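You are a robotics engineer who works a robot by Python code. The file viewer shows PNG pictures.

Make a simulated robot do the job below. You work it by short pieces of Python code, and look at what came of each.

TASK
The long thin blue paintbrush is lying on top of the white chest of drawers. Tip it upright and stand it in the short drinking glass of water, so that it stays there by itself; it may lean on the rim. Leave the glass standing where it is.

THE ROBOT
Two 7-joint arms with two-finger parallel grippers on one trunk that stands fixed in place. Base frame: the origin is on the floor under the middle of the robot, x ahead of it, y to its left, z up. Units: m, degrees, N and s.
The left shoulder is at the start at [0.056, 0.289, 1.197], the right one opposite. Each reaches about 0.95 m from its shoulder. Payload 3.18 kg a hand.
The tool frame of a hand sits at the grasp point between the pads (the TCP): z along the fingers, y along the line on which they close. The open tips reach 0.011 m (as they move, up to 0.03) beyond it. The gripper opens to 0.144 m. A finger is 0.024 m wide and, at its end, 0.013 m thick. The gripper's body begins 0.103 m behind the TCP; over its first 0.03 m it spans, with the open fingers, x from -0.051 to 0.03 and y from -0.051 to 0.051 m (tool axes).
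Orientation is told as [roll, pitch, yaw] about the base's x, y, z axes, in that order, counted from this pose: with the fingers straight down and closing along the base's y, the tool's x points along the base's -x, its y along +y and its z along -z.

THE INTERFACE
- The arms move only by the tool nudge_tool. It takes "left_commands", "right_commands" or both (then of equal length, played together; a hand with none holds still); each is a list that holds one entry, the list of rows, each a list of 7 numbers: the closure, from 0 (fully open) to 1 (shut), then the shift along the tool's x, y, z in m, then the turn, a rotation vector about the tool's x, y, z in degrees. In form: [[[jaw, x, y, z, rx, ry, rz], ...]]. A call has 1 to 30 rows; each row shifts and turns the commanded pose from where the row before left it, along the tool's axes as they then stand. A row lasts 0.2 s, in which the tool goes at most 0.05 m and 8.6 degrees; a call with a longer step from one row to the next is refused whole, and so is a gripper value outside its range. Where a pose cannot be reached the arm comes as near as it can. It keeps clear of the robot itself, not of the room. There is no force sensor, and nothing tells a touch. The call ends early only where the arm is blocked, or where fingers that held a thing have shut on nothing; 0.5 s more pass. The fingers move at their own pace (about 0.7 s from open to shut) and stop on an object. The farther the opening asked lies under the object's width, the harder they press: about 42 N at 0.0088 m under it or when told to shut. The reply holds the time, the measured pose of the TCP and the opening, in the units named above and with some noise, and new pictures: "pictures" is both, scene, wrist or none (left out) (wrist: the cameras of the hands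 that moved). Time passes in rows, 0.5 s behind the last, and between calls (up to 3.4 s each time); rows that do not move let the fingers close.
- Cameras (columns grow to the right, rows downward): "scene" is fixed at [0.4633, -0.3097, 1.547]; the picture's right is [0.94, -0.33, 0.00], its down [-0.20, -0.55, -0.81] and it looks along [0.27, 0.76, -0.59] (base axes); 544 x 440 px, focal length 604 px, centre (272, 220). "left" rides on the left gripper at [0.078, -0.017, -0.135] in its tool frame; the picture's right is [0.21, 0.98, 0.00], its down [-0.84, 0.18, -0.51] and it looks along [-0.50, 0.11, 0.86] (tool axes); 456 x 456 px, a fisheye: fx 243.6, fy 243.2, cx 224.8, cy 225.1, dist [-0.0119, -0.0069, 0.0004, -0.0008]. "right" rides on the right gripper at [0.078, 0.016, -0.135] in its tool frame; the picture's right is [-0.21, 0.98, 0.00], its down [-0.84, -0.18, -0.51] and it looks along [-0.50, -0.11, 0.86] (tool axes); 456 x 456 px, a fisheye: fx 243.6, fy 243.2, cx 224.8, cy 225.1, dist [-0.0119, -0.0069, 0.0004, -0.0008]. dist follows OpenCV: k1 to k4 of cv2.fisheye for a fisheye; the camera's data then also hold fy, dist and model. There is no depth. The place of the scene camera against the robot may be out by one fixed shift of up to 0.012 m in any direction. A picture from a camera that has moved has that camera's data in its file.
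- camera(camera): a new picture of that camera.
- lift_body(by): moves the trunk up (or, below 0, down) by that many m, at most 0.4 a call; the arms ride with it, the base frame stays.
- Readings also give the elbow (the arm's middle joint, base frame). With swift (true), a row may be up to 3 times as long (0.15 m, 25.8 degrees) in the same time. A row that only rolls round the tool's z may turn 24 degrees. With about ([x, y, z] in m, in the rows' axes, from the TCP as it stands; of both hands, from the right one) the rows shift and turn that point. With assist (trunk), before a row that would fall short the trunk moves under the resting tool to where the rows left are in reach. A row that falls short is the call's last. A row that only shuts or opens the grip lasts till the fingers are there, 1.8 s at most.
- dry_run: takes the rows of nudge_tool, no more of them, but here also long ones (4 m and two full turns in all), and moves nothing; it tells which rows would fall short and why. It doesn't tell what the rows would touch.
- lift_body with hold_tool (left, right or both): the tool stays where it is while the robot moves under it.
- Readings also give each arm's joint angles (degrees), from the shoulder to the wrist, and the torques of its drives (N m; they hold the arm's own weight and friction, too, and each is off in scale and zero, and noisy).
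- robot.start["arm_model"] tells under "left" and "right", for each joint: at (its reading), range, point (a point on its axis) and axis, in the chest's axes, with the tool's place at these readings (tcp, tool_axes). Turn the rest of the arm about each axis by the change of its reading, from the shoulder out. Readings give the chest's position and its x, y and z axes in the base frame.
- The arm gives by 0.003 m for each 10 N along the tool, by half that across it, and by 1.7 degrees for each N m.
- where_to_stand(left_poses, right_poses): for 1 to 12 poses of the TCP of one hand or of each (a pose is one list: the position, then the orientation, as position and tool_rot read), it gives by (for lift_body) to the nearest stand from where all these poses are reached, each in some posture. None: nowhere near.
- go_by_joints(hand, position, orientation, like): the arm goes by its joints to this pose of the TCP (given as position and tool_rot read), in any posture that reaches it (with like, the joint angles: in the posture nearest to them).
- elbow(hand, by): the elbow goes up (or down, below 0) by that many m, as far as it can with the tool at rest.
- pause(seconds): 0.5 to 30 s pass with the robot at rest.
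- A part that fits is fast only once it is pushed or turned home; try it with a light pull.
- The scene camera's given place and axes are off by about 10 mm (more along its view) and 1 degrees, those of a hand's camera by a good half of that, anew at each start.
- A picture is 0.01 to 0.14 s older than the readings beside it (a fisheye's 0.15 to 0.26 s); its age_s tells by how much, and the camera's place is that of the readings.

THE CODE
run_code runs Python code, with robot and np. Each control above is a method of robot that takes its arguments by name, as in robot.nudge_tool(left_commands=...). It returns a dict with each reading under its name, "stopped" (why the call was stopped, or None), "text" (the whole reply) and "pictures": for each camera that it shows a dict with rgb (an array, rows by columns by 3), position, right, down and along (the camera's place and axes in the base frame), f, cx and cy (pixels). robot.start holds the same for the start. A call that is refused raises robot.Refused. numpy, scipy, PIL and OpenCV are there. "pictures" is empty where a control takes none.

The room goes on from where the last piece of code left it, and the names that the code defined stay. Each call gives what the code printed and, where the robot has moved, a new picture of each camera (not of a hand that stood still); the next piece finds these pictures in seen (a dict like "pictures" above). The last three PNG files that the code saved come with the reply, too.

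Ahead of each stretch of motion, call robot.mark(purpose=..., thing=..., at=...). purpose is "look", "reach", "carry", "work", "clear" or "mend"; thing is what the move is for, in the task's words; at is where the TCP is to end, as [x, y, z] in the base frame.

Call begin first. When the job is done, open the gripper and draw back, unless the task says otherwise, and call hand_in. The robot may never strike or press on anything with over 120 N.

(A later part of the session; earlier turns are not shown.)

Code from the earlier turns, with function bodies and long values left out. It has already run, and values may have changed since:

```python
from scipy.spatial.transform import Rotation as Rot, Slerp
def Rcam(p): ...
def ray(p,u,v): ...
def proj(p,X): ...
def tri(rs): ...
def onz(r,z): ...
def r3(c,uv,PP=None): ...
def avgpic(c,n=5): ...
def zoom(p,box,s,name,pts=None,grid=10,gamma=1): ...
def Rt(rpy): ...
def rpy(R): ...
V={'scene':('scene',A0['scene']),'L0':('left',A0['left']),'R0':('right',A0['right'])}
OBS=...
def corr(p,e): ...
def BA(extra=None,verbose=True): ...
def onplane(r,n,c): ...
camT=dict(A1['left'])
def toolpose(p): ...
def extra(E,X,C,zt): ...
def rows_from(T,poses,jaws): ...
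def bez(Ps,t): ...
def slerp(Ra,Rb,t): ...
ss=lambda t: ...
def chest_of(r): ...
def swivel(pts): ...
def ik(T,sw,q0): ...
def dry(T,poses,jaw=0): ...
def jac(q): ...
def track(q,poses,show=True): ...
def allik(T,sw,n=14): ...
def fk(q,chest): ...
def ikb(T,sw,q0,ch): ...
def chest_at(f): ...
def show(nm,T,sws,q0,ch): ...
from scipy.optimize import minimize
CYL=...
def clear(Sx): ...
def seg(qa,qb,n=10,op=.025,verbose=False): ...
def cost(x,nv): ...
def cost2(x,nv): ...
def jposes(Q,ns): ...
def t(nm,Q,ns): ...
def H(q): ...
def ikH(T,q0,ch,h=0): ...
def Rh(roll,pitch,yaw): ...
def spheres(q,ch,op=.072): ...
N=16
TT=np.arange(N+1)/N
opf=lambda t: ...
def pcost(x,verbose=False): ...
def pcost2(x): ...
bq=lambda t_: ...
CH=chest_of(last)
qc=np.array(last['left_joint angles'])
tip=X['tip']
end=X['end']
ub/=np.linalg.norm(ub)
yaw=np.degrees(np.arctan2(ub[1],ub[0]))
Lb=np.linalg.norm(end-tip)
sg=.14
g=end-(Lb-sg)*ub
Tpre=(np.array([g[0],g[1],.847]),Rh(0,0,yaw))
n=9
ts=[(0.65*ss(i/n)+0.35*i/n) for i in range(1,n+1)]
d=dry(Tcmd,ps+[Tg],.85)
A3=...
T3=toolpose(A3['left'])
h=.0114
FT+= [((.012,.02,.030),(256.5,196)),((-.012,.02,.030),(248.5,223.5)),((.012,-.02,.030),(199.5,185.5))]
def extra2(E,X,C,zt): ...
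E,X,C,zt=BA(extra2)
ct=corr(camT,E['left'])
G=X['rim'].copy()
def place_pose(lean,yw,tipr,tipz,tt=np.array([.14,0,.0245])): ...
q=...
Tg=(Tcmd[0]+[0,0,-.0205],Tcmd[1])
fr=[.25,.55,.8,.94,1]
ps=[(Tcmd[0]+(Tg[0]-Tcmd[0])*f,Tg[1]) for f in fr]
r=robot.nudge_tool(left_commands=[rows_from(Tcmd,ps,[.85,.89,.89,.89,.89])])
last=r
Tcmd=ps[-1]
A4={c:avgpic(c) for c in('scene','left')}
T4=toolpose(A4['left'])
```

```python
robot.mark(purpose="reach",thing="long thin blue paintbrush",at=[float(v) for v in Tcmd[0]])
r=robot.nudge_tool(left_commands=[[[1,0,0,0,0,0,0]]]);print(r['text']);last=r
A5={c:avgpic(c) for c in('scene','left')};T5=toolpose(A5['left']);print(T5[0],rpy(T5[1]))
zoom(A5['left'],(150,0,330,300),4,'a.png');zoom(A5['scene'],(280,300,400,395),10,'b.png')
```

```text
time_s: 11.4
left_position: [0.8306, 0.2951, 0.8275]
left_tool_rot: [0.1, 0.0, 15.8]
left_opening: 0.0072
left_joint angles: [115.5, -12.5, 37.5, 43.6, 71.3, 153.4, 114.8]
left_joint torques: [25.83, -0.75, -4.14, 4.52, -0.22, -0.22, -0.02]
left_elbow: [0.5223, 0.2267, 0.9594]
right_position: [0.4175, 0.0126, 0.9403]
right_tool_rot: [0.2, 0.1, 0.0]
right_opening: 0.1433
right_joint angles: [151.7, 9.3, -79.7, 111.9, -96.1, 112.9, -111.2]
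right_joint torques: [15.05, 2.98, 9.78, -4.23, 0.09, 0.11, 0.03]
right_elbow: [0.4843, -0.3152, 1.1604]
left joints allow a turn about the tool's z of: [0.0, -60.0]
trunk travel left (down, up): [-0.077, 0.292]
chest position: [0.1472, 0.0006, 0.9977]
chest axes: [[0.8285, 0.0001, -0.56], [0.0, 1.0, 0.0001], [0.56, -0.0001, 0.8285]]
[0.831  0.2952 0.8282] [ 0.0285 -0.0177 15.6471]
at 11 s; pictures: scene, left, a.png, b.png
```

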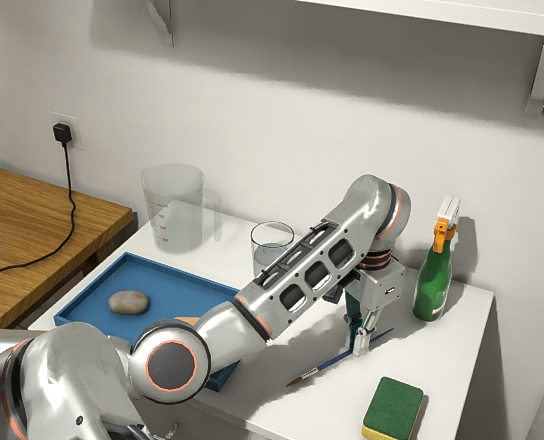

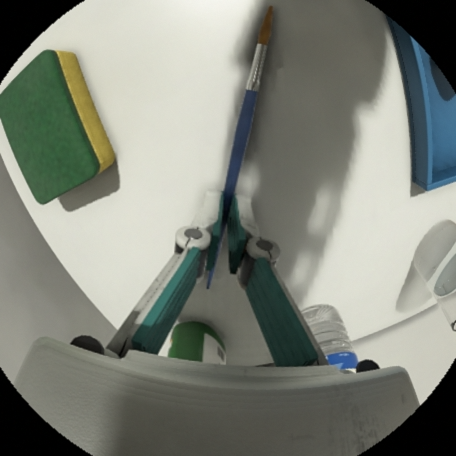

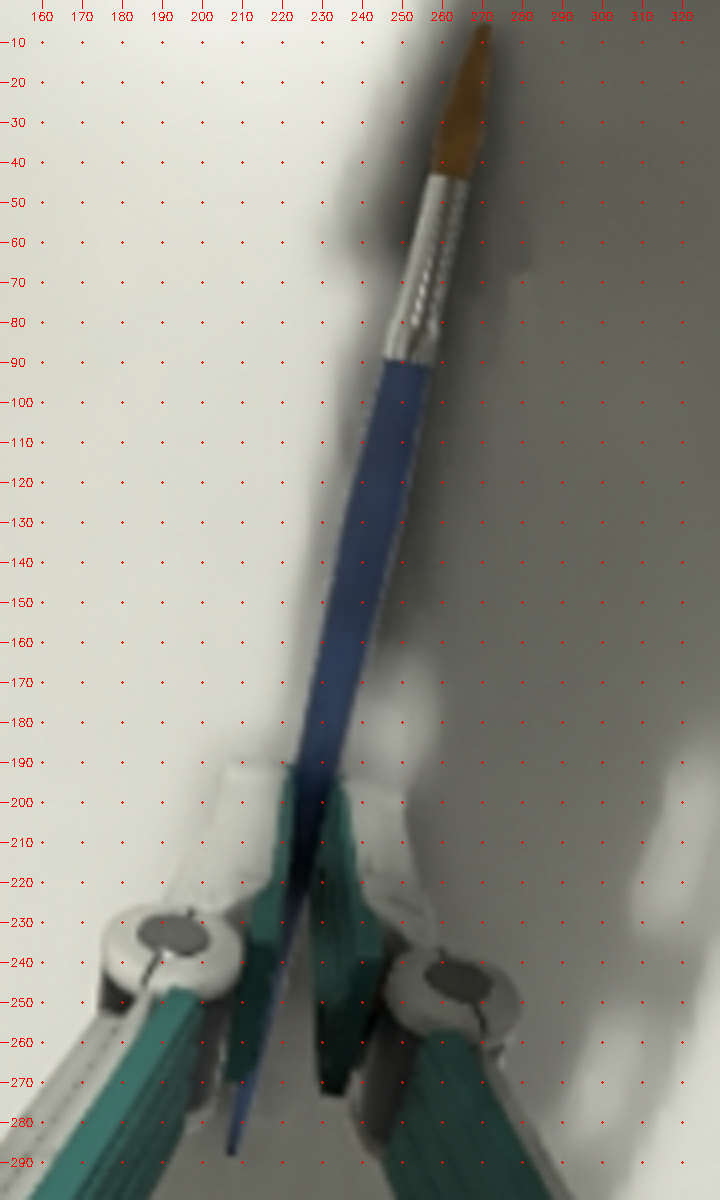

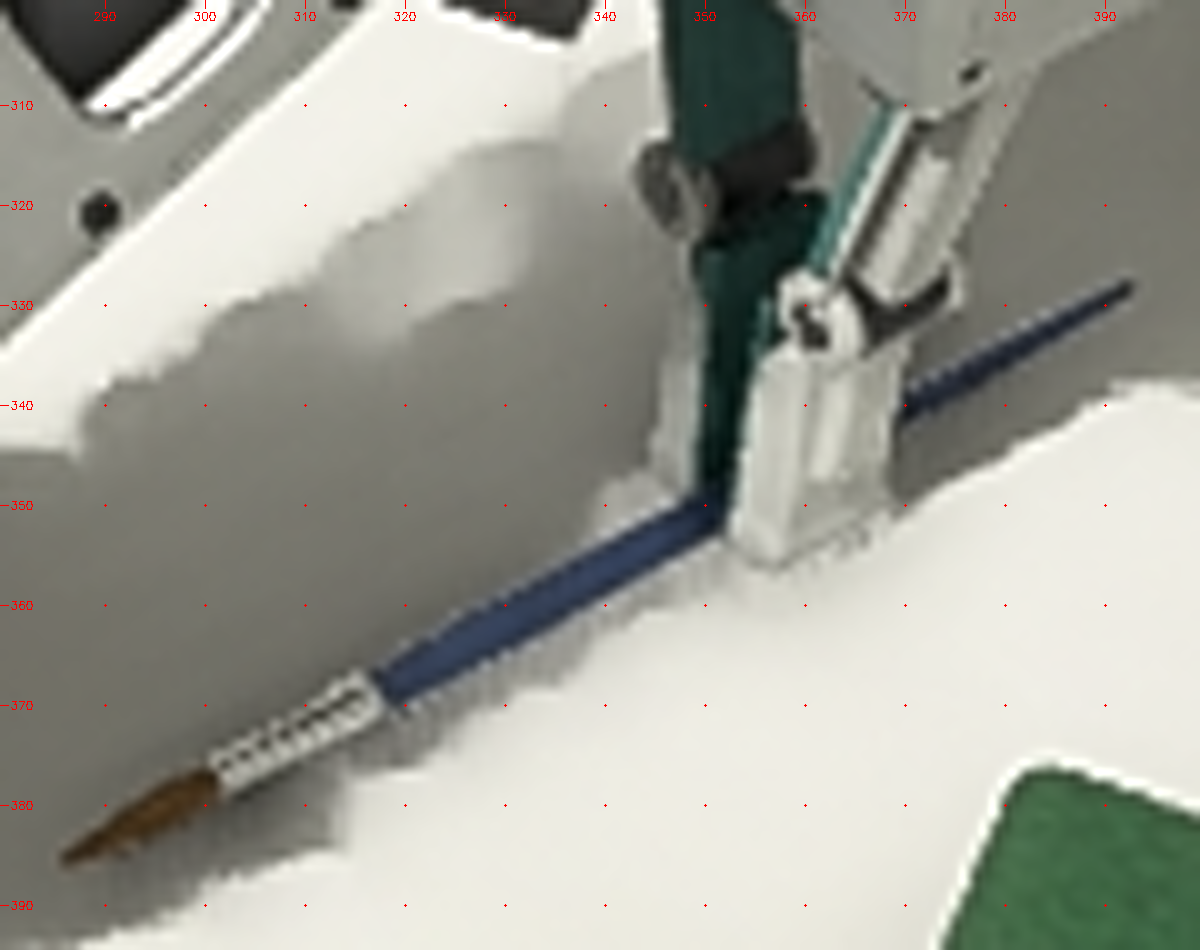

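```python
CH=chest_of(last);qc=np.array(last['left_joint angles'])
tipT=T5[1].T@(X['tip']-T5[0]);endT=T5[1].T@(X['end']-T5[0]);print(tipT,endT)
def circ(c,r_,n=48):return [np.array(c)+r_*np.array([np.cos(a),np.sin(a),0]) for a in np.linspace(0,2*np.pi,n,endpoint=False)]
gp=circ(G,.0385)+circ([G[0],G[1],zt],.0345)+circ(X['water'],.034)
zoom(C['L2'],(230,95,350,215),8,'a.png',gp,0);zoom(C['scene'],(240,210,305,295),12,'b.png',gp,0)
YW=5
Th=place_pose(28,YW,.002,G[2]+.022,tipT);q_h,c=ikH(Th,[117,-9,51,91,111,119,90],CH,-.3);print(Th[0],q_h)
off=Tcmd[0]-fk(qc,CH)[0];print(off)
def bsph(p,R):return np.array([np.r_[p+R@(tipT+(endT-tipT)*u),.004] for u in np.linspace(0,1,8)])
def cpath(x,ts):
    out=[]
    for t_ in ts:
        p=bez([Tcmd[0],Tcmd[0]+[0,0,.05],x[0:3],x[3:6],Th[0]],t_)
        e=bez([rpy(Tcmd[1]),rpy(Tcmd[1]),x[6:9]*100,x[9:12]*100,rpy(Th[1])],t_);out.append((p,Rt(e)))
    return out
xc=np.array([.825,.35,1.0,.80,.47,1.075,.10,-.30,.10,.03,-.55,.05])
n=17;ts=[(0.5*ss(i/n)+0.5*i/n) for i in range(1,n+1)]
ps=cpath(xc,ts);q=qc
rows=rows_from(Tcmd,ps,[1]*n)
for T,row in zip(ps,rows):
    q,c=ikH(T,q,CH,-.3);print(q.round(0),round(c),T[0].round(3),(T[0]+T[1]@tipT).round(3),np.linalg.norm(row[1:4]).round(3),np.linalg.norm(row[4:]).round(1),{k:round(v,3) for k,v in clear(spheres(q,CH,.004)[0]).items() if v<.05},{k:round(v,3) for k,v in clear(bsph(*T)).items() if v<.05})
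Tin=place_pose(30,YW,-.021,zt+.014,tipT)
print(dry(Tcmd,ps+[(Th[0]+(Tin[0]-Th[0])*u,slerp(Th[1],Tin[1],u)) for u in np.linspace(.125,1,8)],1))
```

```text
[ 0.1431 -0.0009  0.0231] [-0.0825 -0.0005  0.0275]
[0.8133 0.5266 1.0482] [115.1895  -8.9213  48.6748  96.4632 114.1931 122.5149  88.9254]
[ 0.0004 -0.0013 -0.0014]
[116. -12.  37.  43.  71. 155. 114.] 0 [0.831 0.296 0.834] [0.694 0.256 0.81 ] 0.007 0.2 {'chest': 0.006, 'spray': 0.043} {'chest': 0.008, 'spray': 0.032}
[116. -12.  36.  44.  69. 156. 112.] 0 [0.831 0.297 0.845] [0.694 0.258 0.819] 0.011 0.9 {'chest': 0.017, 'spray': 0.045} {'chest': 0.02, 'spray': 0.031}
[116. -13.  35.  47.  67. 159. 109.] 0 [0.831 0.301 0.859] [0.694 0.263 0.829] 0.015 1.8 {'chest': 0.031, 'spray': 0.048} {'chest': 0.03, 'spray': 0.03}
[116. -13.  33.  51.  65. 161. 104.] 0 [0.83  0.307 0.876] [0.694 0.271 0.84 ] 0.019 2.8 {'chest': 0.048} {'chest': 0.041, 'spray': 0.03}
[116. -14.  32.  56.  63. 162. 100.] 0 [0.828 0.316 0.897] [0.695 0.283 0.851] 0.023 3.9 {} {'spray': 0.029}
[115. -15.  30.  62.  63. 161.  98.] 0 [0.827 0.329 0.92 ] [0.697 0.299 0.863] 0.026 4.9 {} {'spray': 0.031}
[114. -15.  30.  69.  66. 157.  97.] 0 [0.824 0.345 0.944] [0.7   0.319 0.875] 0.029 5.7 {'rarm': 0.048} {'bottle': 0.046, 'spray': 0.037}
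[114. -16.  30.  75.  70. 152.  97.] 0 [0.821 0.364 0.968] [0.705 0.342 0.886] 0.031 6.2 {'rarm': 0.046} {'bottle': 0.029, 'spray': 0.047}
[114. -16.  30.  81.  76. 146.  97.] 0 [0.819 0.385 0.991] [0.711 0.368 0.896] 0.031 6.4 {'shelf': 0.048, 'rarm': 0.046} {'bottle': 0.012}
[113. -15.  32.  86.  82. 141.  96.] 0 [0.816 0.408 1.011] [0.718 0.394 0.905] 0.031 6.3 {'shelf': 0.046, 'bottle': 0.047, 'rarm': 0.05} {'bottle': 0.019}
[114. -14.  34.  91.  88. 136.  95.] 0 [0.813 0.431 1.028] [0.727 0.42  0.912] 0.029 5.9 {'shelf': 0.045, 'bottle': 0.044} {'bottle': 0.031}
[114. -13.  37.  93.  95. 133.  94.] 0 [0.811 0.453 1.04 ] [0.735 0.445 0.917] 0.026 5.3 {'shelf': 0.044, 'bottle': 0.044} {'bottle': 0.044}
[114. -12.  40.  95. 100. 130.  93.] 0 [0.81  0.474 1.048] [0.743 0.467 0.92 ] 0.022 4.5 {'shelf': 0.044, 'bottle': 0.05} {'glass': 0.035}
[115. -11.  42.  96. 105. 127.  92.] 0 [0.81  0.492 1.052] [0.751 0.486 0.92 ] 0.018 3.6 {'shelf': 0.046} {'glass': 0.029}
[115. -10.  45.  97. 109. 125.  90.] 0 [0.81  0.507 1.053] [0.757 0.502 0.918] 0.015 2.7 {} {'glass': 0.027}
[115.  -9.  47.  97. 112. 124.  89.] 0 [0.812 0.518 1.051] [0.763 0.513 0.915] 0.012 1.9 {} {'glass': 0.024}
[115.  -9.  49.  96. 114. 123.  89.] 0 [0.813 0.527 1.048] [0.767 0.522 0.911] 0.009 1.2 {} {'glass': 0.02}
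every row is in reach
at 11 s; pictures: scene, a.png, b.png
```

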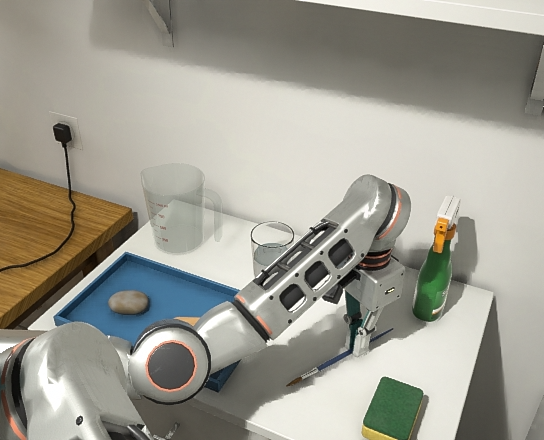

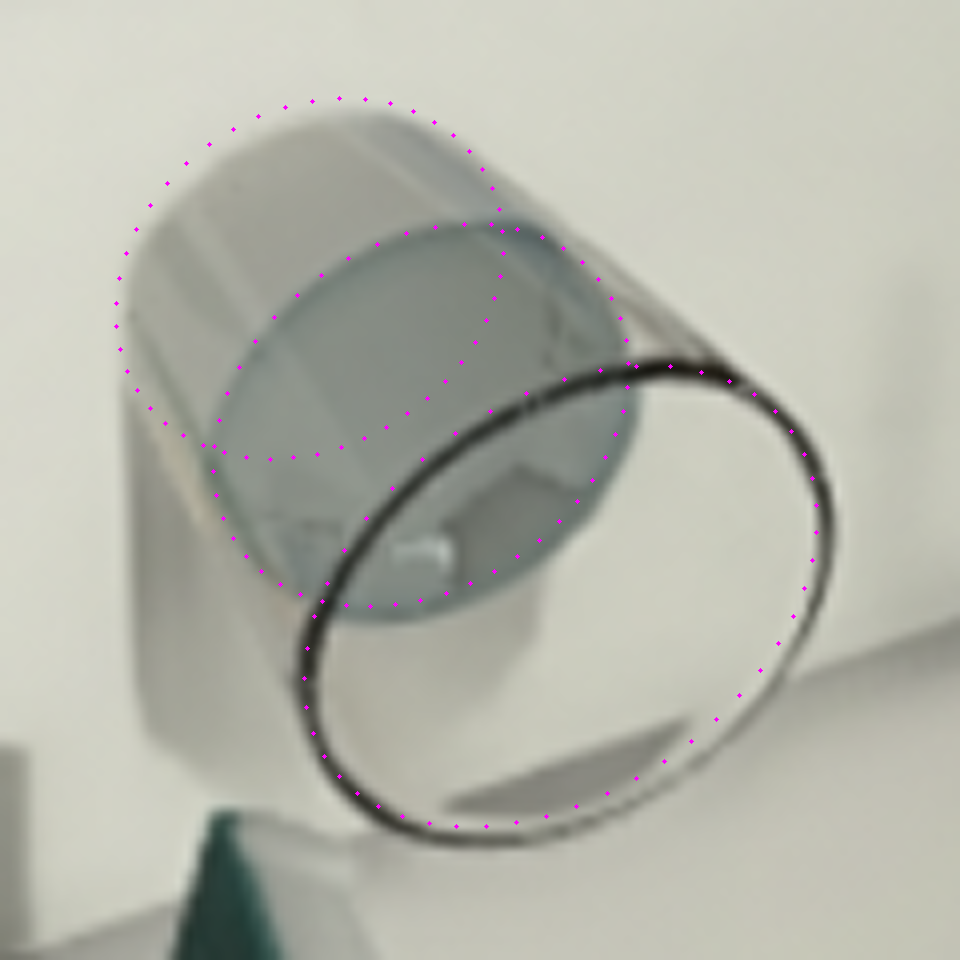

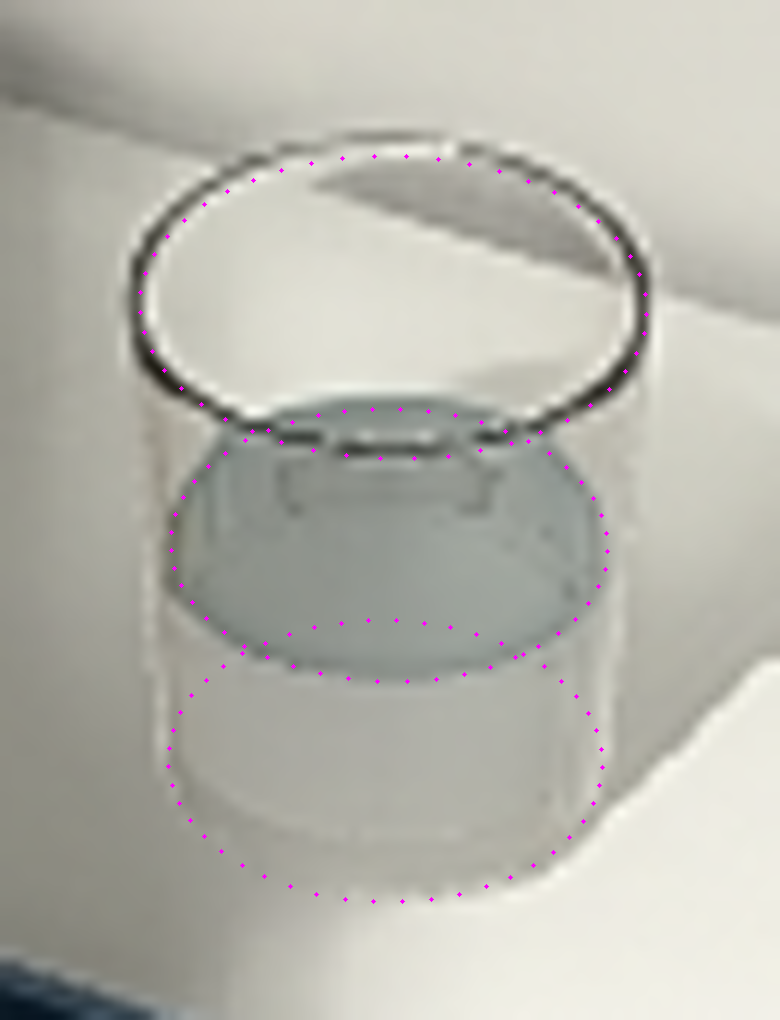

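```python
G=X['rim']+[.001,.001,.001]
Th=place_pose(28,YW,.002,G[2]+.022,tipT);Tin=place_pose(30,YW,-.021,zt+.014,tipT)
q_h,c=ikH(Th,q_h,CH,-.3)
def jp(x,t_):return bez([qc,x[:7],x[7:14],x[14:],q_h],t_)
def ccost(x,verbose=False):
    Q=[jp(x,t_) for t_ in TT];o=[spheres(q,CH,.004) for q in Q]
    pp=np.array([a[1] for a in o]);J=3*N*np.sum(np.diff(pp,axis=0)**2)+N*2e-5*np.sum(np.diff(Q,axis=0)**2)
    for q,t_,a in zip(Q,TT,o):
        B=bsph(a[1],a[2]);cb=clear(B);ch=clear(a[0])
        J+=200*(max(.045-cb['bottle'],0)**2+max(.03-cb['spray'],0)**2+max(.02+.06*(1-t_)-cb['glass'],0)**2+max(min(.04,t_*.2)-min(cb['chest'],cb['tray']),0)**2)
        J+=200*(max(.06-ch['bottle'],0)**2+max(.04-ch['shelf'],0)**2+max(.045-ch['rarm'],0)**2)
        J+=5*(H(q)+.3)**2+.003*max(q[5]-157,0)**2+.01*max(-17-q[1],0)**2
        if verbose:print(q.round(0),a[1].round(3),rpy(a[2]).round(0),B[0,:3].round(3),{k:round(v,3) for k,v in ch.items() if v<.05},{k:round(v,3) for k,v in cb.items() if v<.05})
    return J
x0=np.concatenate([qc+(q_h-qc)*u for u in(.25,.5,.75)])
s=minimize(lambda x:ccost(x*30),x0/30,method='BFGS',options=dict(maxiter=80));xc=s.x*30;ccost(xc,True)
n=17;ts=[(0.5*ss(i/n)+0.5*i/n) for i in range(1,n+1)]
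ps=[(lambda a:(a[0]+off*(1-t_)**8,a[1]))(fk(jp(xc,t_),CH)) for t_ in ts];ps[-1]=Th
ps=[(p,Rot.from_matrix(R).as_matrix()) for p,R in ps]
rows=rows_from(Tcmd,ps,[1]*n);print([(float(np.linalg.norm(r_[1:4]).round(3)),float(np.linalg.norm(r_[4:]).round(1))) for r_ in rows])
print([ (T[0]+T[1]@tipT).round(4) for T in [Tcmd]+ps[:3]])
print(dry(Tcmd,ps+[(Th[0]+(Tin[0]-Th[0])*u,slerp(Th[1],Tin[1],u)) for u in np.linspace(.125,1,8)],1))
```

```text
[116. -12.  38.  44.  71. 153. 115.] [0.831 0.297 0.828] [ 0. -0. 16.] [0.694 0.257 0.804] {'chest': -0.0, 'spray': 0.043} {'chest': 0.002, 'spray': 0.032}
[115. -13.  36.  50.  69. 155. 114.] [0.832 0.311 0.847] [ 0. -4. 19.] [0.699 0.264 0.814] {'chest': 0.019, 'spray': 0.048} {'chest': 0.015, 'spray': 0.03}
[114. -14.  35.  56.  69. 156. 111.] [0.832 0.32  0.868] [-1. -8. 20.] [0.703 0.271 0.825] {'chest': 0.04} {'chest': 0.026, 'spray': 0.029}
[113. -15.  34.  63.  70. 156. 107.] [0.833 0.326 0.89 ] [ -4. -13.  19.] [0.706 0.279 0.836] {} {'chest': 0.037, 'spray': 0.028}
[112. -15.  33.  69.  73. 156. 104.] [0.832 0.332 0.912] [ -6. -18.  18.] [0.71  0.289 0.847] {'rarm': 0.05} {'chest': 0.048, 'spray': 0.028}
[112. -16.  33.  75.  75. 156. 100.] [0.83  0.337 0.934] [ -7. -23.  16.] [0.713 0.3   0.857] {'rarm': 0.047} {'spray': 0.03}
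[111. -16.  33.  81.  78. 155.  96.] [0.826 0.344 0.956] [ -8. -29.  14.] [0.715 0.313 0.867] {'rarm': 0.044} {'spray': 0.035}
[111. -16.  33.  86.  81. 153.  93.] [0.821 0.353 0.976] [ -8. -34.  12.] [0.718 0.328 0.877] {'rarm': 0.043} {'bottle': 0.045, 'spray': 0.042}
[111. -16.  33.  90.  85. 151.  91.] [0.816 0.365 0.994] [ -8. -39.  10.] [0.721 0.344 0.887] {'rarm': 0.044} {'bottle': 0.04}
[111. -16.  34.  94.  88. 149.  89.] [0.81  0.379 1.01 ] [ -7. -43.   8.] [0.724 0.363 0.895] {'rarm': 0.046} {'bottle': 0.044}
[111. -15.  35.  97.  91. 146.  88.] [0.805 0.396 1.023] [ -6. -47.   7.] [0.726 0.383 0.902] {'rarm': 0.049} {'bottle': 0.047}
[111. -15.  36.  99.  94. 143.  88.] [0.801 0.416 1.033] [ -4. -50.   7.] [0.728 0.404 0.908] {} {}
[112. -14.  38. 100.  97. 139.  88.] [0.798 0.438 1.04 ] [ -3. -53.   7.] [0.731 0.427 0.912] {} {}
[113. -13.  40. 100. 101. 136.  89.] [0.797 0.461 1.045] [ -3. -55.   8.] [0.736 0.451 0.914] {} {'glass': 0.044}
[114. -12.  43. 100. 104. 131.  89.] [0.799 0.484 1.047] [ -2. -57.   8.] [0.742 0.475 0.914] {} {'glass': 0.027}
[114. -10.  45.  98. 109. 127.  90.] [0.805 0.507 1.048] [ -1. -59.   7.] [0.753 0.499 0.913] {} {'glass': 0.022}
[115.  -9.  49.  96. 114. 122.  89.] [0.814 0.528 1.049] [  0. -62.   5.] [0.768 0.523 0.912] {} {'wall': 0.049, 'glass': 0.021}
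[(0.014, 3.1), (0.017, 3.2), (0.019, 3.8), (0.021, 4.8), (0.023, 5.9), (0.025, 6.7), (0.026, 6.9), (0.026, 6.6), (0.026, 5.8), (0.026, 4.8), (0.025, 3.9), (0.025, 3.2), (0.024, 2.5), (0.022, 2.0), (0.019, 1.7), (0.016, 1.7), (0.012, 1.7)]
[array([0.6939, 0.2557, 0.8034]), array([0.6967, 0.2598, 0.8089]), array([0.6999, 0.2649, 0.8163]), array([0.7033, 0.2712, 0.8254])]
every row is in reach
at 11 s; pictures: scene
```

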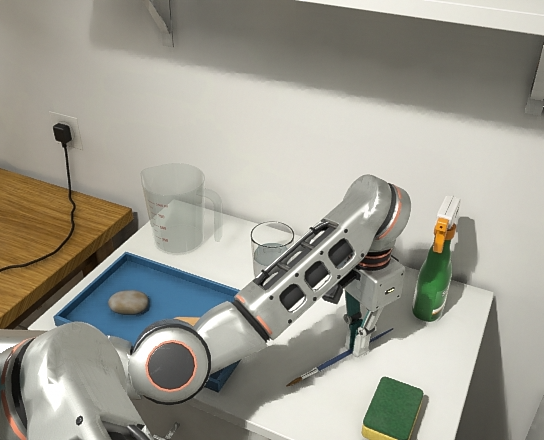

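```python
ps2=[(Tcmd[0]+[0,0,.008],Tcmd[1])]
d1=ps[1][0]-Tcmd[0];ps2.append((Tcmd[0]+d1*[.5,.5,1],slerp(Tcmd[1],ps[1][1],.6)))
d2=ps[2][0]-Tcmd[0];ps2.append((Tcmd[0]+d2*[.85,.85,1],slerp(Tcmd[1],ps[2][1],.9)))
ps2+=ps[3:]
d=dry(Tcmd,ps2+[Tin],1);print(d)
if d.startswith('every'):
    robot.mark(purpose="carry",thing="long thin blue paintbrush",at=[float(v) for v in Th[0]])
    r=robot.nudge_tool(left_commands=[rows_from(Tcmd,ps2,[1]*len(ps2))]);print(r['text']);last=r;Tcmd=ps2[-1]
    A6={c:avgpic(c) for c in('scene','left')};T6=toolpose(A6['left']);print(T6[0],rpy(T6[1]))
    gp=circ(G,.0393)+[T6[0]+T6[1]@tipT,T6[0]+T6[1]@endT,G]
    zoom(corr(A6['left'],E['left']),(150,0,350,300),4,'a.png',gp);zoom(corr(A6['scene'],E['scene']),(150,100,400,300),5,'b.png',gp)
```

```text
every row is in reach
time_s: 15.3
left_position: [0.8139, 0.5286, 1.0502]
left_tool_rot: [0.0, -62.0, 5.1]
left_opening: 0.0072
left_joint angles: [110.7, -3.6, 41.1, 95.9, 119.2, 126.5, 93.9]
left_joint torques: [22.66, -0.49, -7.55, 2.48, 0.75, -0.08, 0.03]
left_elbow: [0.5225, 0.2839, 0.9243]
right_position: [0.4177, 0.0129, 0.9406]
right_tool_rot: [0.2, 0.1, 0.0]
right_opening: 0.1442
right_joint angles: [151.9, 9.3, -79.6, 111.8, -96.1, 112.9, -111.2]
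right_joint torques: [14.21, 2.39, 9.29, -4.54, 0.06, 0.02, -0.02]
right_elbow: [0.4871, -0.3172, 1.1599]
left joints allow a turn about the tool's z of: [310.0, -40.0]
trunk travel left (down, up): [-0.077, 0.292]
chest position: [0.1465, -0.0004, 0.996]
chest axes: [[0.8278, 0.0, -0.561], [0.0, 1.0, 0.0], [0.561, 0.0, 0.8278]]
[0.8134 0.5272 1.052 ] [  0.0858 -61.9235   4.926 ]
at 15 s; pictures: scene, left, a.png, b.png
```

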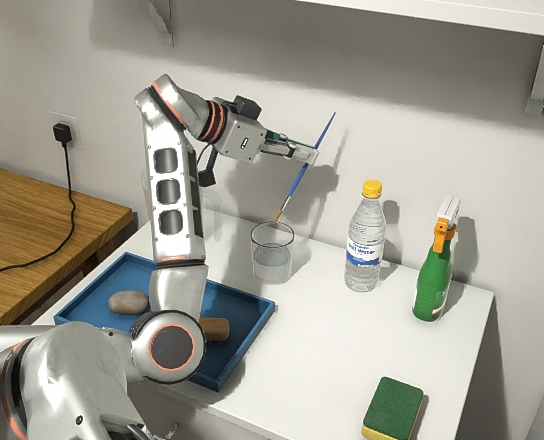

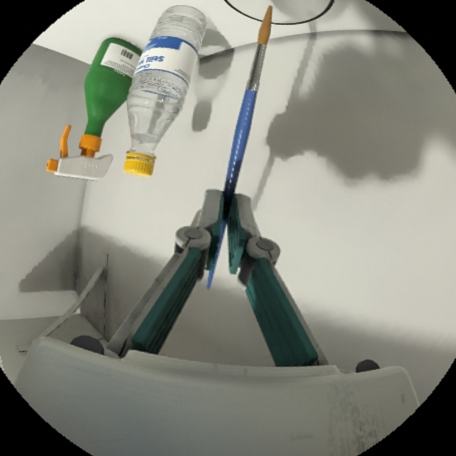

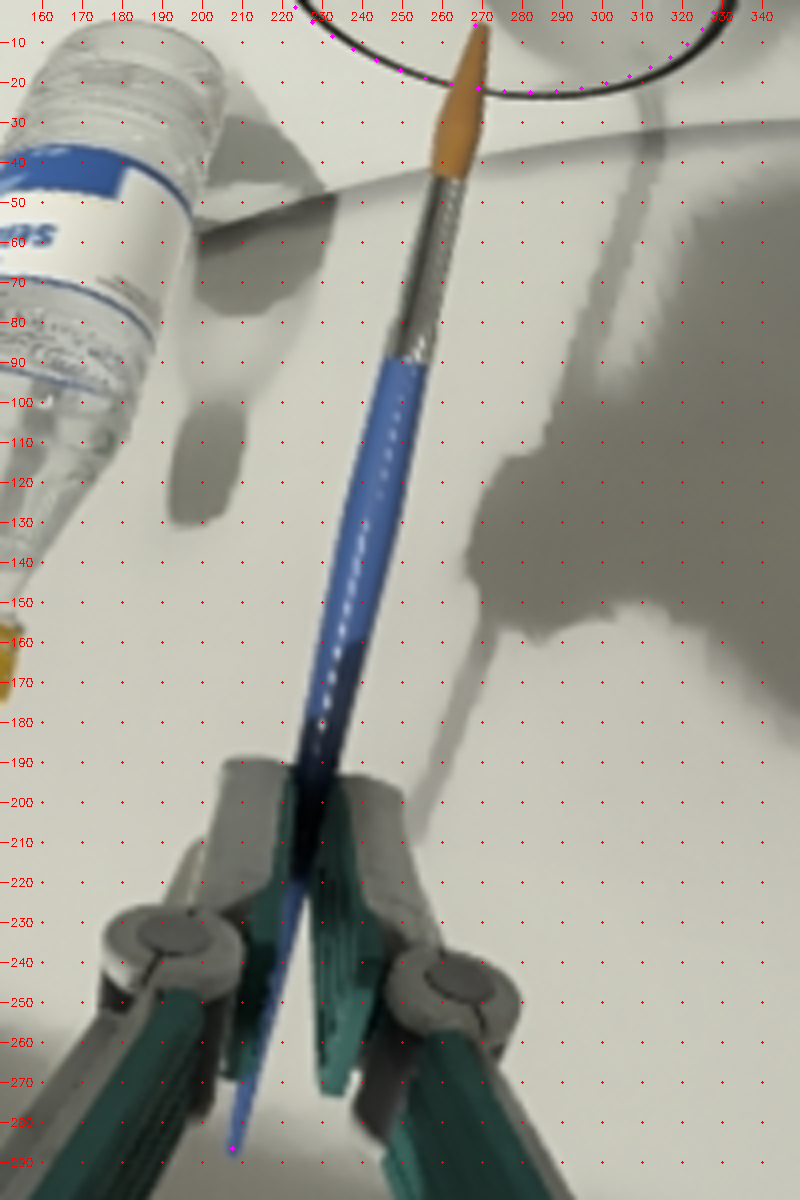

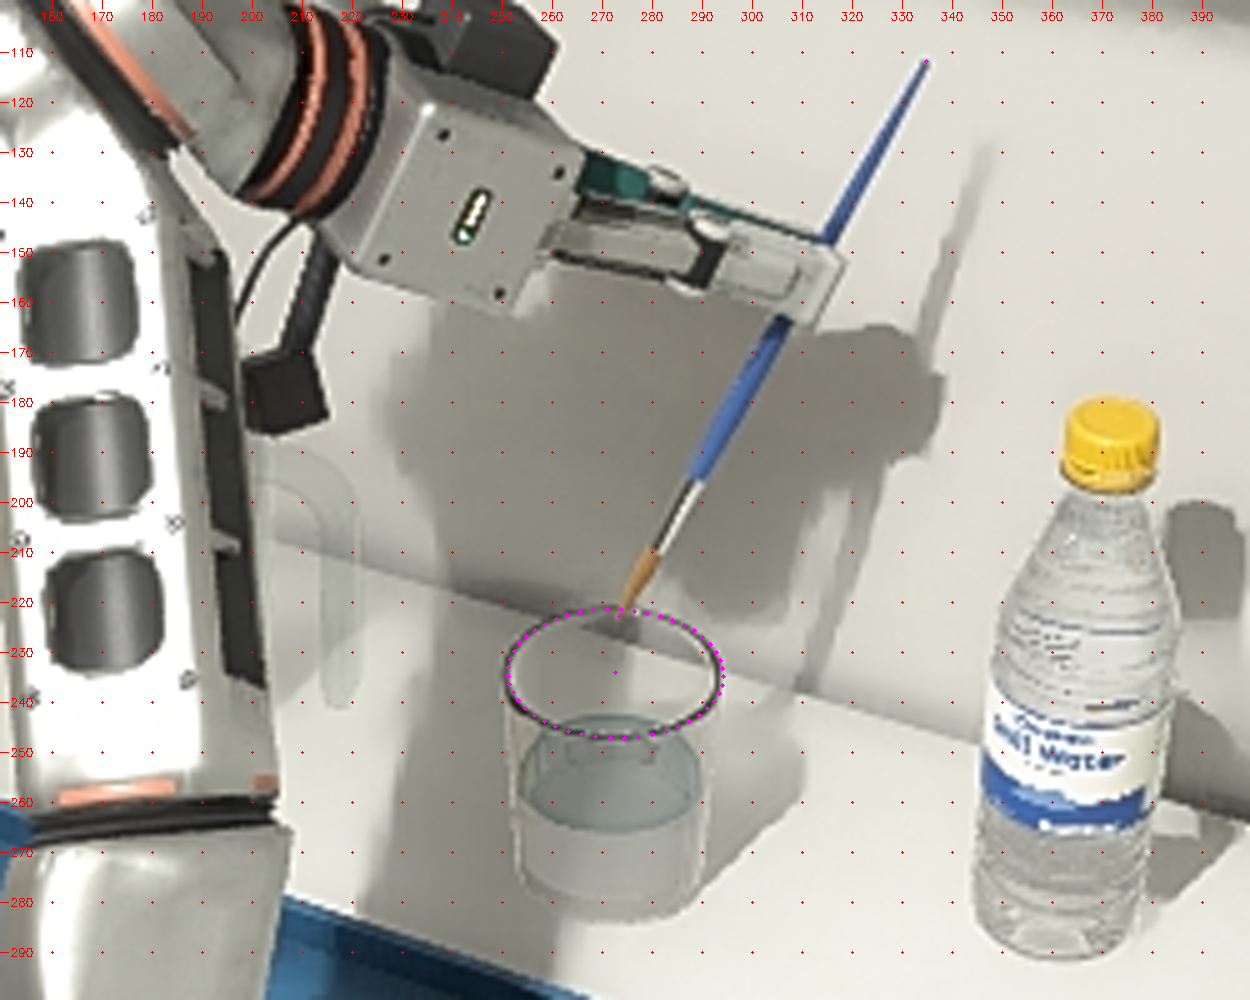

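```python
def jac2(q,ch):
    p,R,_=fk(q,ch);J=np.zeros((6,7))
    for i in range(7):
        d=np.array(q,float);d[i]+=.01;p2,R2,_=fk(d,ch);J[:3,i]=(p2-p)/.01;J[3:,i]=Rot.from_matrix(R2@R.T).as_rotvec()/.01
    return p,R,J
def track2(q,seq):
    q=np.array(q,float);out=[]
    for (pt,Rtg),ch in seq:
        for it in range(30):
            p,R,J=jac2(q,ch);e=np.r_[pt-p,Rot.from_matrix(Rtg@R.T).as_rotvec()]
            if np.linalg.norm(e)<1e-4:break
            dq=np.linalg.pinv(J)@e;q+=dq*min(1,3/np.abs(dq).max())
        out.append(q.copy())
    return out
CHx=chest_at(0)
print('min-norm prediction of last move',track2(qc,[(T,CHx) for T in ps2])[-1].round(1),last['left_joint angles'])
qn=np.array(last['left_joint angles'])
ins=[(Th[0]+(Tin[0]-Th[0])*u,slerp(Th[1],Tin[1],u)) for u in np.linspace(.2,1,5)]
def rep(nm,q,ch):
    Sx=spheres(q,ch,.004)[0];c=clear(Sx[:6]);print(nm,q.round(0),round(H(q),1),Sx[2,:3].round(3),{k:round(c[k],3) for k in('chest','tray','nail','rarm')})
for f in(0,.25,.5,.6,.75,1):
    q=track2(qn,[(Th,chest_at(f*u)) for u in np.linspace(0,1,8)])[-1];rep(f'f{f} hover',q,chest_at(f))
    q=track2(q,[(T,chest_at(f)) for T in ins])[-1];rep('     in',q,chest_at(f))
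q,c=ikH(Th,qn,CHx,0);rep('elbow up',q,CHx);rep('     in',track2(q,[(T,CHx) for T in ins])[-1],CHx)
```

```text
min-norm prediction of last move [112.4  -5.8  44.1  96.3 117.  125.3  91.6] [110.7, -3.6, 41.1, 95.9, 119.2, 126.5, 93.9]
f0 hover [110.  -4.  41.  96. 119. 127.  94.] -1.6 [0.525 0.286 0.922] {'chest': 0.058, 'tray': 0.046, 'nail': 0.048, 'rarm': 0.104}
     in [100.  -8.  46. 105. 124. 124.  91.] -1.5 [0.505 0.262 0.854] {'chest': 0.006, 'tray': 0.017, 'nail': 0.035, 'rarm': 0.088}
f0.25 hover [100.  -7.  47.  95. 125. 115.  96.] -1.5 [0.494 0.264 0.956] {'chest': 0.1, 'tray': 0.093, 'nail': 0.097, 'rarm': 0.091}
     in [ 90. -11.  52. 101. 131. 111.  94.] -1.5 [0.471 0.242 0.896] {'chest': 0.062, 'tray': 0.071, 'nail': 0.077, 'rarm': 0.064}
f0.5 hover [ 90. -10.  53.  91. 131. 104.  98.] -1.6 [0.462 0.249 0.995] {'chest': 0.148, 'tray': 0.144, 'nail': 0.148, 'rarm': 0.07}
     in [ 81. -13.  57.  96. 138.  99.  95.] -1.5 [0.44  0.23  0.941] {'chest': 0.117, 'tray': 0.119, 'nail': 0.119, 'rarm': 0.048}
f0.6 hover [ 86. -11.  55.  89. 133.  99.  99.] -1.6 [0.449 0.245 1.012] {'chest': 0.169, 'tray': 0.165, 'nail': 0.168, 'rarm': 0.064}
     in [ 77. -14.  60.  93. 140.  94.  96.] -1.6 [0.427 0.228 0.961] {'chest': 0.138, 'tray': 0.136, 'nail': 0.133, 'rarm': 0.045}
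f0.75 hover [ 80. -12.  58.  86. 136.  92.  99.] -1.8 [0.431 0.242 1.039] {'chest': 0.199, 'tray': 0.196, 'nail': 0.198, 'rarm': 0.059}
     in [ 72. -14.  63.  88. 144.  87.  96.] -1.8 [0.41  0.228 0.99 ] {'chest': 0.169, 'tray': 0.16, 'nail': 0.149, 'rarm': 0.045}
f1 hover [ 72. -12.  64.  79. 142.  81. 100.] -2.1 [0.402 0.243 1.086] {'chest': 0.25, 'tray': 0.246, 'nail': 0.24, 'rarm': 0.061}
     in [ 64. -13.  68.  79. 149.  76.  96.] -2.2 [0.382 0.235 1.04 ] {'chest': 0.207, 'tray': 0.187, 'nail': 0.177, 'rarm': 0.056}
elbow up [117. -10.  51.  96. 113. 121.  88.] -0.0 [0.527 0.25  0.96 ] {'chest': 0.099, 'tray': 0.09, 'nail': 0.096, 'rarm': 0.079}
     in [107. -14.  55. 105. 118. 120.  84.] 0.0 [0.514 0.228 0.896] {'chest': 0.051, 'tray': 0.055, 'nail': 0.07, 'rarm': 0.063}
at 15 s; pictures: none, as the robot has not moved
```

```python
robot.mark(purpose="carry",thing="long thin blue paintbrush",at=[float(v) for v in Tin[0]])
r=robot.lift_body(by=0.1,hold_tool='left');print(r['text']);last=r
CH=chest_of(last);qc=np.array(last['left_joint angles'])
A7={c:avgpic(c) for c in('scene','left')};T7=toolpose(A7['left']);print(T7[0],rpy(T7[1]),Tcmd[0])
rep('now',qc,CH);rep('in',track2(qc,[(T,CH) for T in ins])[-1],CH)
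gp=circ(G,.0393)+[T7[0]+T7[1]@tipT,T7[0]+T7[1]@endT,G]
zoom(corr(A7['left'],E['left']),(150,0,350,150),5,'a.png',gp);zoom(corr(A7['scene'],E['scene']),(200,100,400,300),5,'b.png',gp)
```

```text
time_s: 17.7
left_position: [0.8139, 0.5281, 1.05]
left_tool_rot: [0.3, -61.9, 4.9]
left_opening: 0.0072
left_joint angles: [86.2, -10.0, 53.7, 87.9, 131.5, 100.0, 99.8]
left_joint torques: [24.52, -0.06, -9.0, 3.79, 0.82, -0.24, -0.01]
left_elbow: [0.4497, 0.2522, 1.0033]
right_position: [0.42, 0.0129, 1.0398]
right_tool_rot: [0.0, 0.0, 0.0]
right_opening: 0.1436
right_joint angles: [135.9, 10.4, -91.1, 103.5, -91.2, 105.9, -121.4]
right_joint torques: [16.06, 2.9, 9.69, -4.37, 0.09, 0.11, 0.09]
right_elbow: [0.4059, -0.3232, 1.2897]
trunk travel left (down, up): [-0.177, 0.192]
chest position: [0.0781, 0.0004, 1.0984]
chest axes: [[0.9731, 0.0, -0.2303], [0.0, 1.0, 0.0], [0.2303, 0.0, 0.9731]]
[0.8149 0.5269 1.05  ] [  0.1846 -61.8024   4.7957] [0.8143 0.5276 1.0492]
now [ 86. -10.  54.  88. 132. 100. 100.] -1.8 [0.45  0.251 1.005] {'chest': 0.16, 'tray': 0.156, 'nail': 0.16, 'rarm': 0.069}
in [ 77. -13.  58.  93. 138.  96.  96.] -1.7 [0.429 0.232 0.95 ] {'chest': 0.128, 'tray': 0.128, 'nail': 0.128, 'rarm': 0.049}
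at 18 s; pictures: scene, right, a.png, b.png
```

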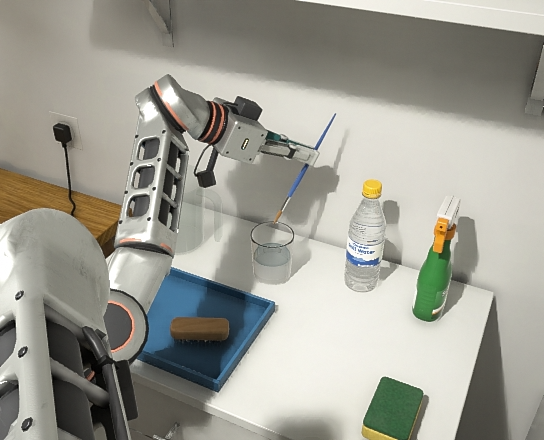

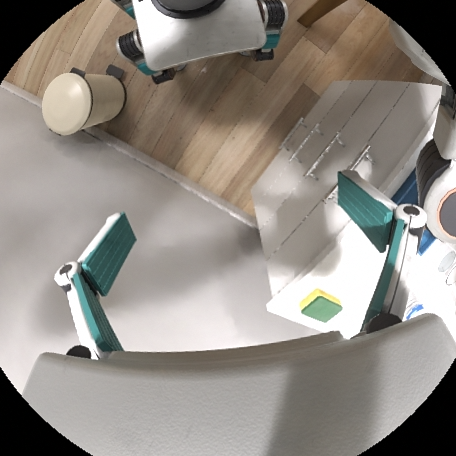

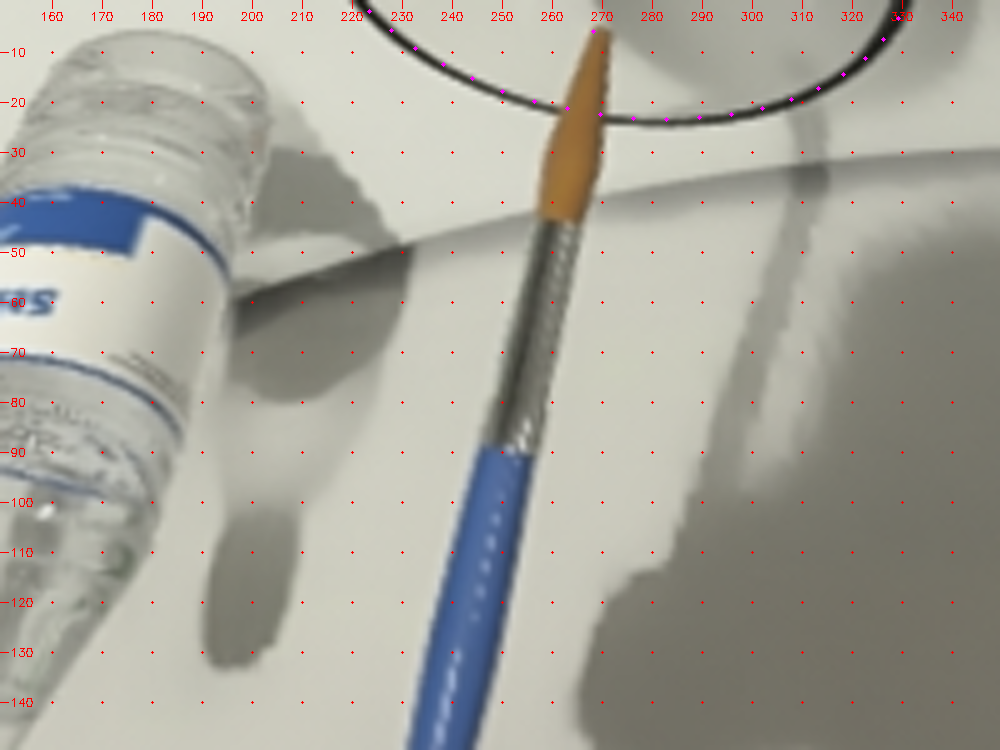

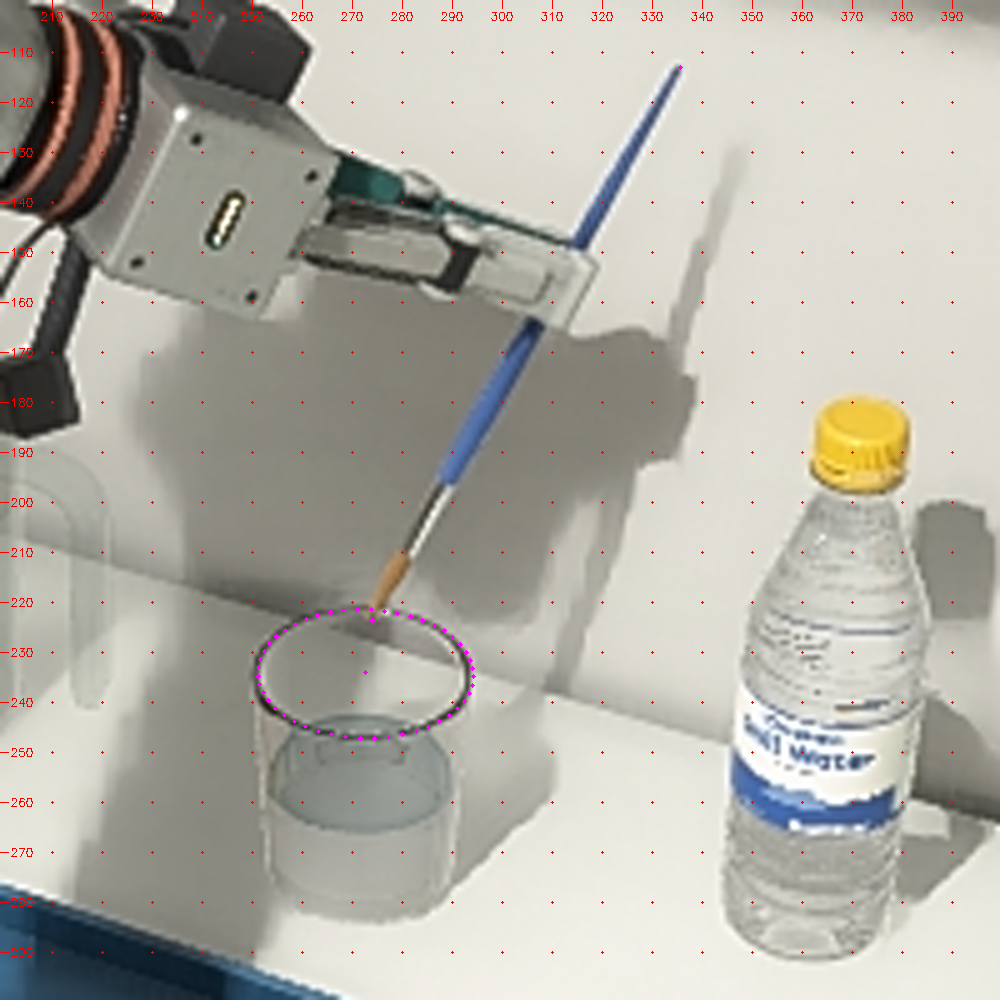

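```python
Tin=place_pose(31,YW,-.023,zt+.012,tipT)
n=9;ts=[(0.8*ss(i/n)+0.2*i/n) for i in range(1,n+1)]
ps=[(Tcmd[0]+(Tin[0]-Tcmd[0])*u,slerp(Tcmd[1],Tin[1],u)) for u in ts]
d=dry(Tcmd,ps,1);print(d)
if d.startswith('every'):
    robot.mark(purpose="carry",thing="long thin blue paintbrush",at=[float(v) for v in Tin[0]])
    r=robot.nudge_tool(left_commands=[rows_from(Tcmd,ps,[1]*len(ps))]);print(r['text']);last=r;Tcmd=ps[-1]
    A8={c:avgpic(c) for c in('scene','left')};T8=toolpose(A8['left']);print(T8[0],rpy(T8[1]),Tcmd[0],T8[0]+T8[1]@tipT)
    gp=circ(G,.0393,24)+[T8[0]+T8[1]@tipT,T8[0]+T8[1]@endT]+circ([G[0],G[1],zt+.009],.032,24)
    zoom(corr(A8['left'],E['left']),(150,0,370,230),4,'a.png',gp);zoom(corr(A8['scene'],E['scene']),(220,155,340,295),8,'b.png',gp)
```

```text
every row is in reach
time_s: 20.7
left_position: [0.795, 0.5263, 0.9489]
left_tool_rot: [0.4, -59.3, 4.6]
left_opening: 0.0072
left_joint angles: [62.0, 2.2, 33.7, 92.2, 153.6, 98.9, 118.7]
left_joint torques: [22.2, 2.75, -4.91, 6.8, 0.42, -0.5, 0.03]
left_elbow: [0.3886, 0.3175, 0.8786]
right_position: [0.4187, 0.0137, 1.0409]
right_tool_rot: [0.0, 0.0, 0.0]
right_opening: 0.1436
right_joint angles: [135.9, 10.4, -91.0, 103.6, -91.2, 105.9, -121.4]
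right_joint torques: [16.23, 3.22, 9.69, -4.38, 0.06, 0.12, 0.03]
right_elbow: [0.403, -0.3243, 1.2881]
left joints allow a turn about the tool's z of: [300.0, 0.0]
trunk travel left (down, up): [-0.177, 0.192]
chest position: [0.0782, 0.0004, 1.0985]
chest axes: [[0.9731, 0.0, -0.2302], [0.0, 1.0, 0.0], [0.2302, 0.0, 0.9731]]
[0.7964 0.5268 0.9491] [  0.313  -59.1359   4.7541] [0.7965 0.5261 0.9454] [0.743  0.5215 0.8144]
at 21 s; pictures: scene, left, a.png, b.png
```

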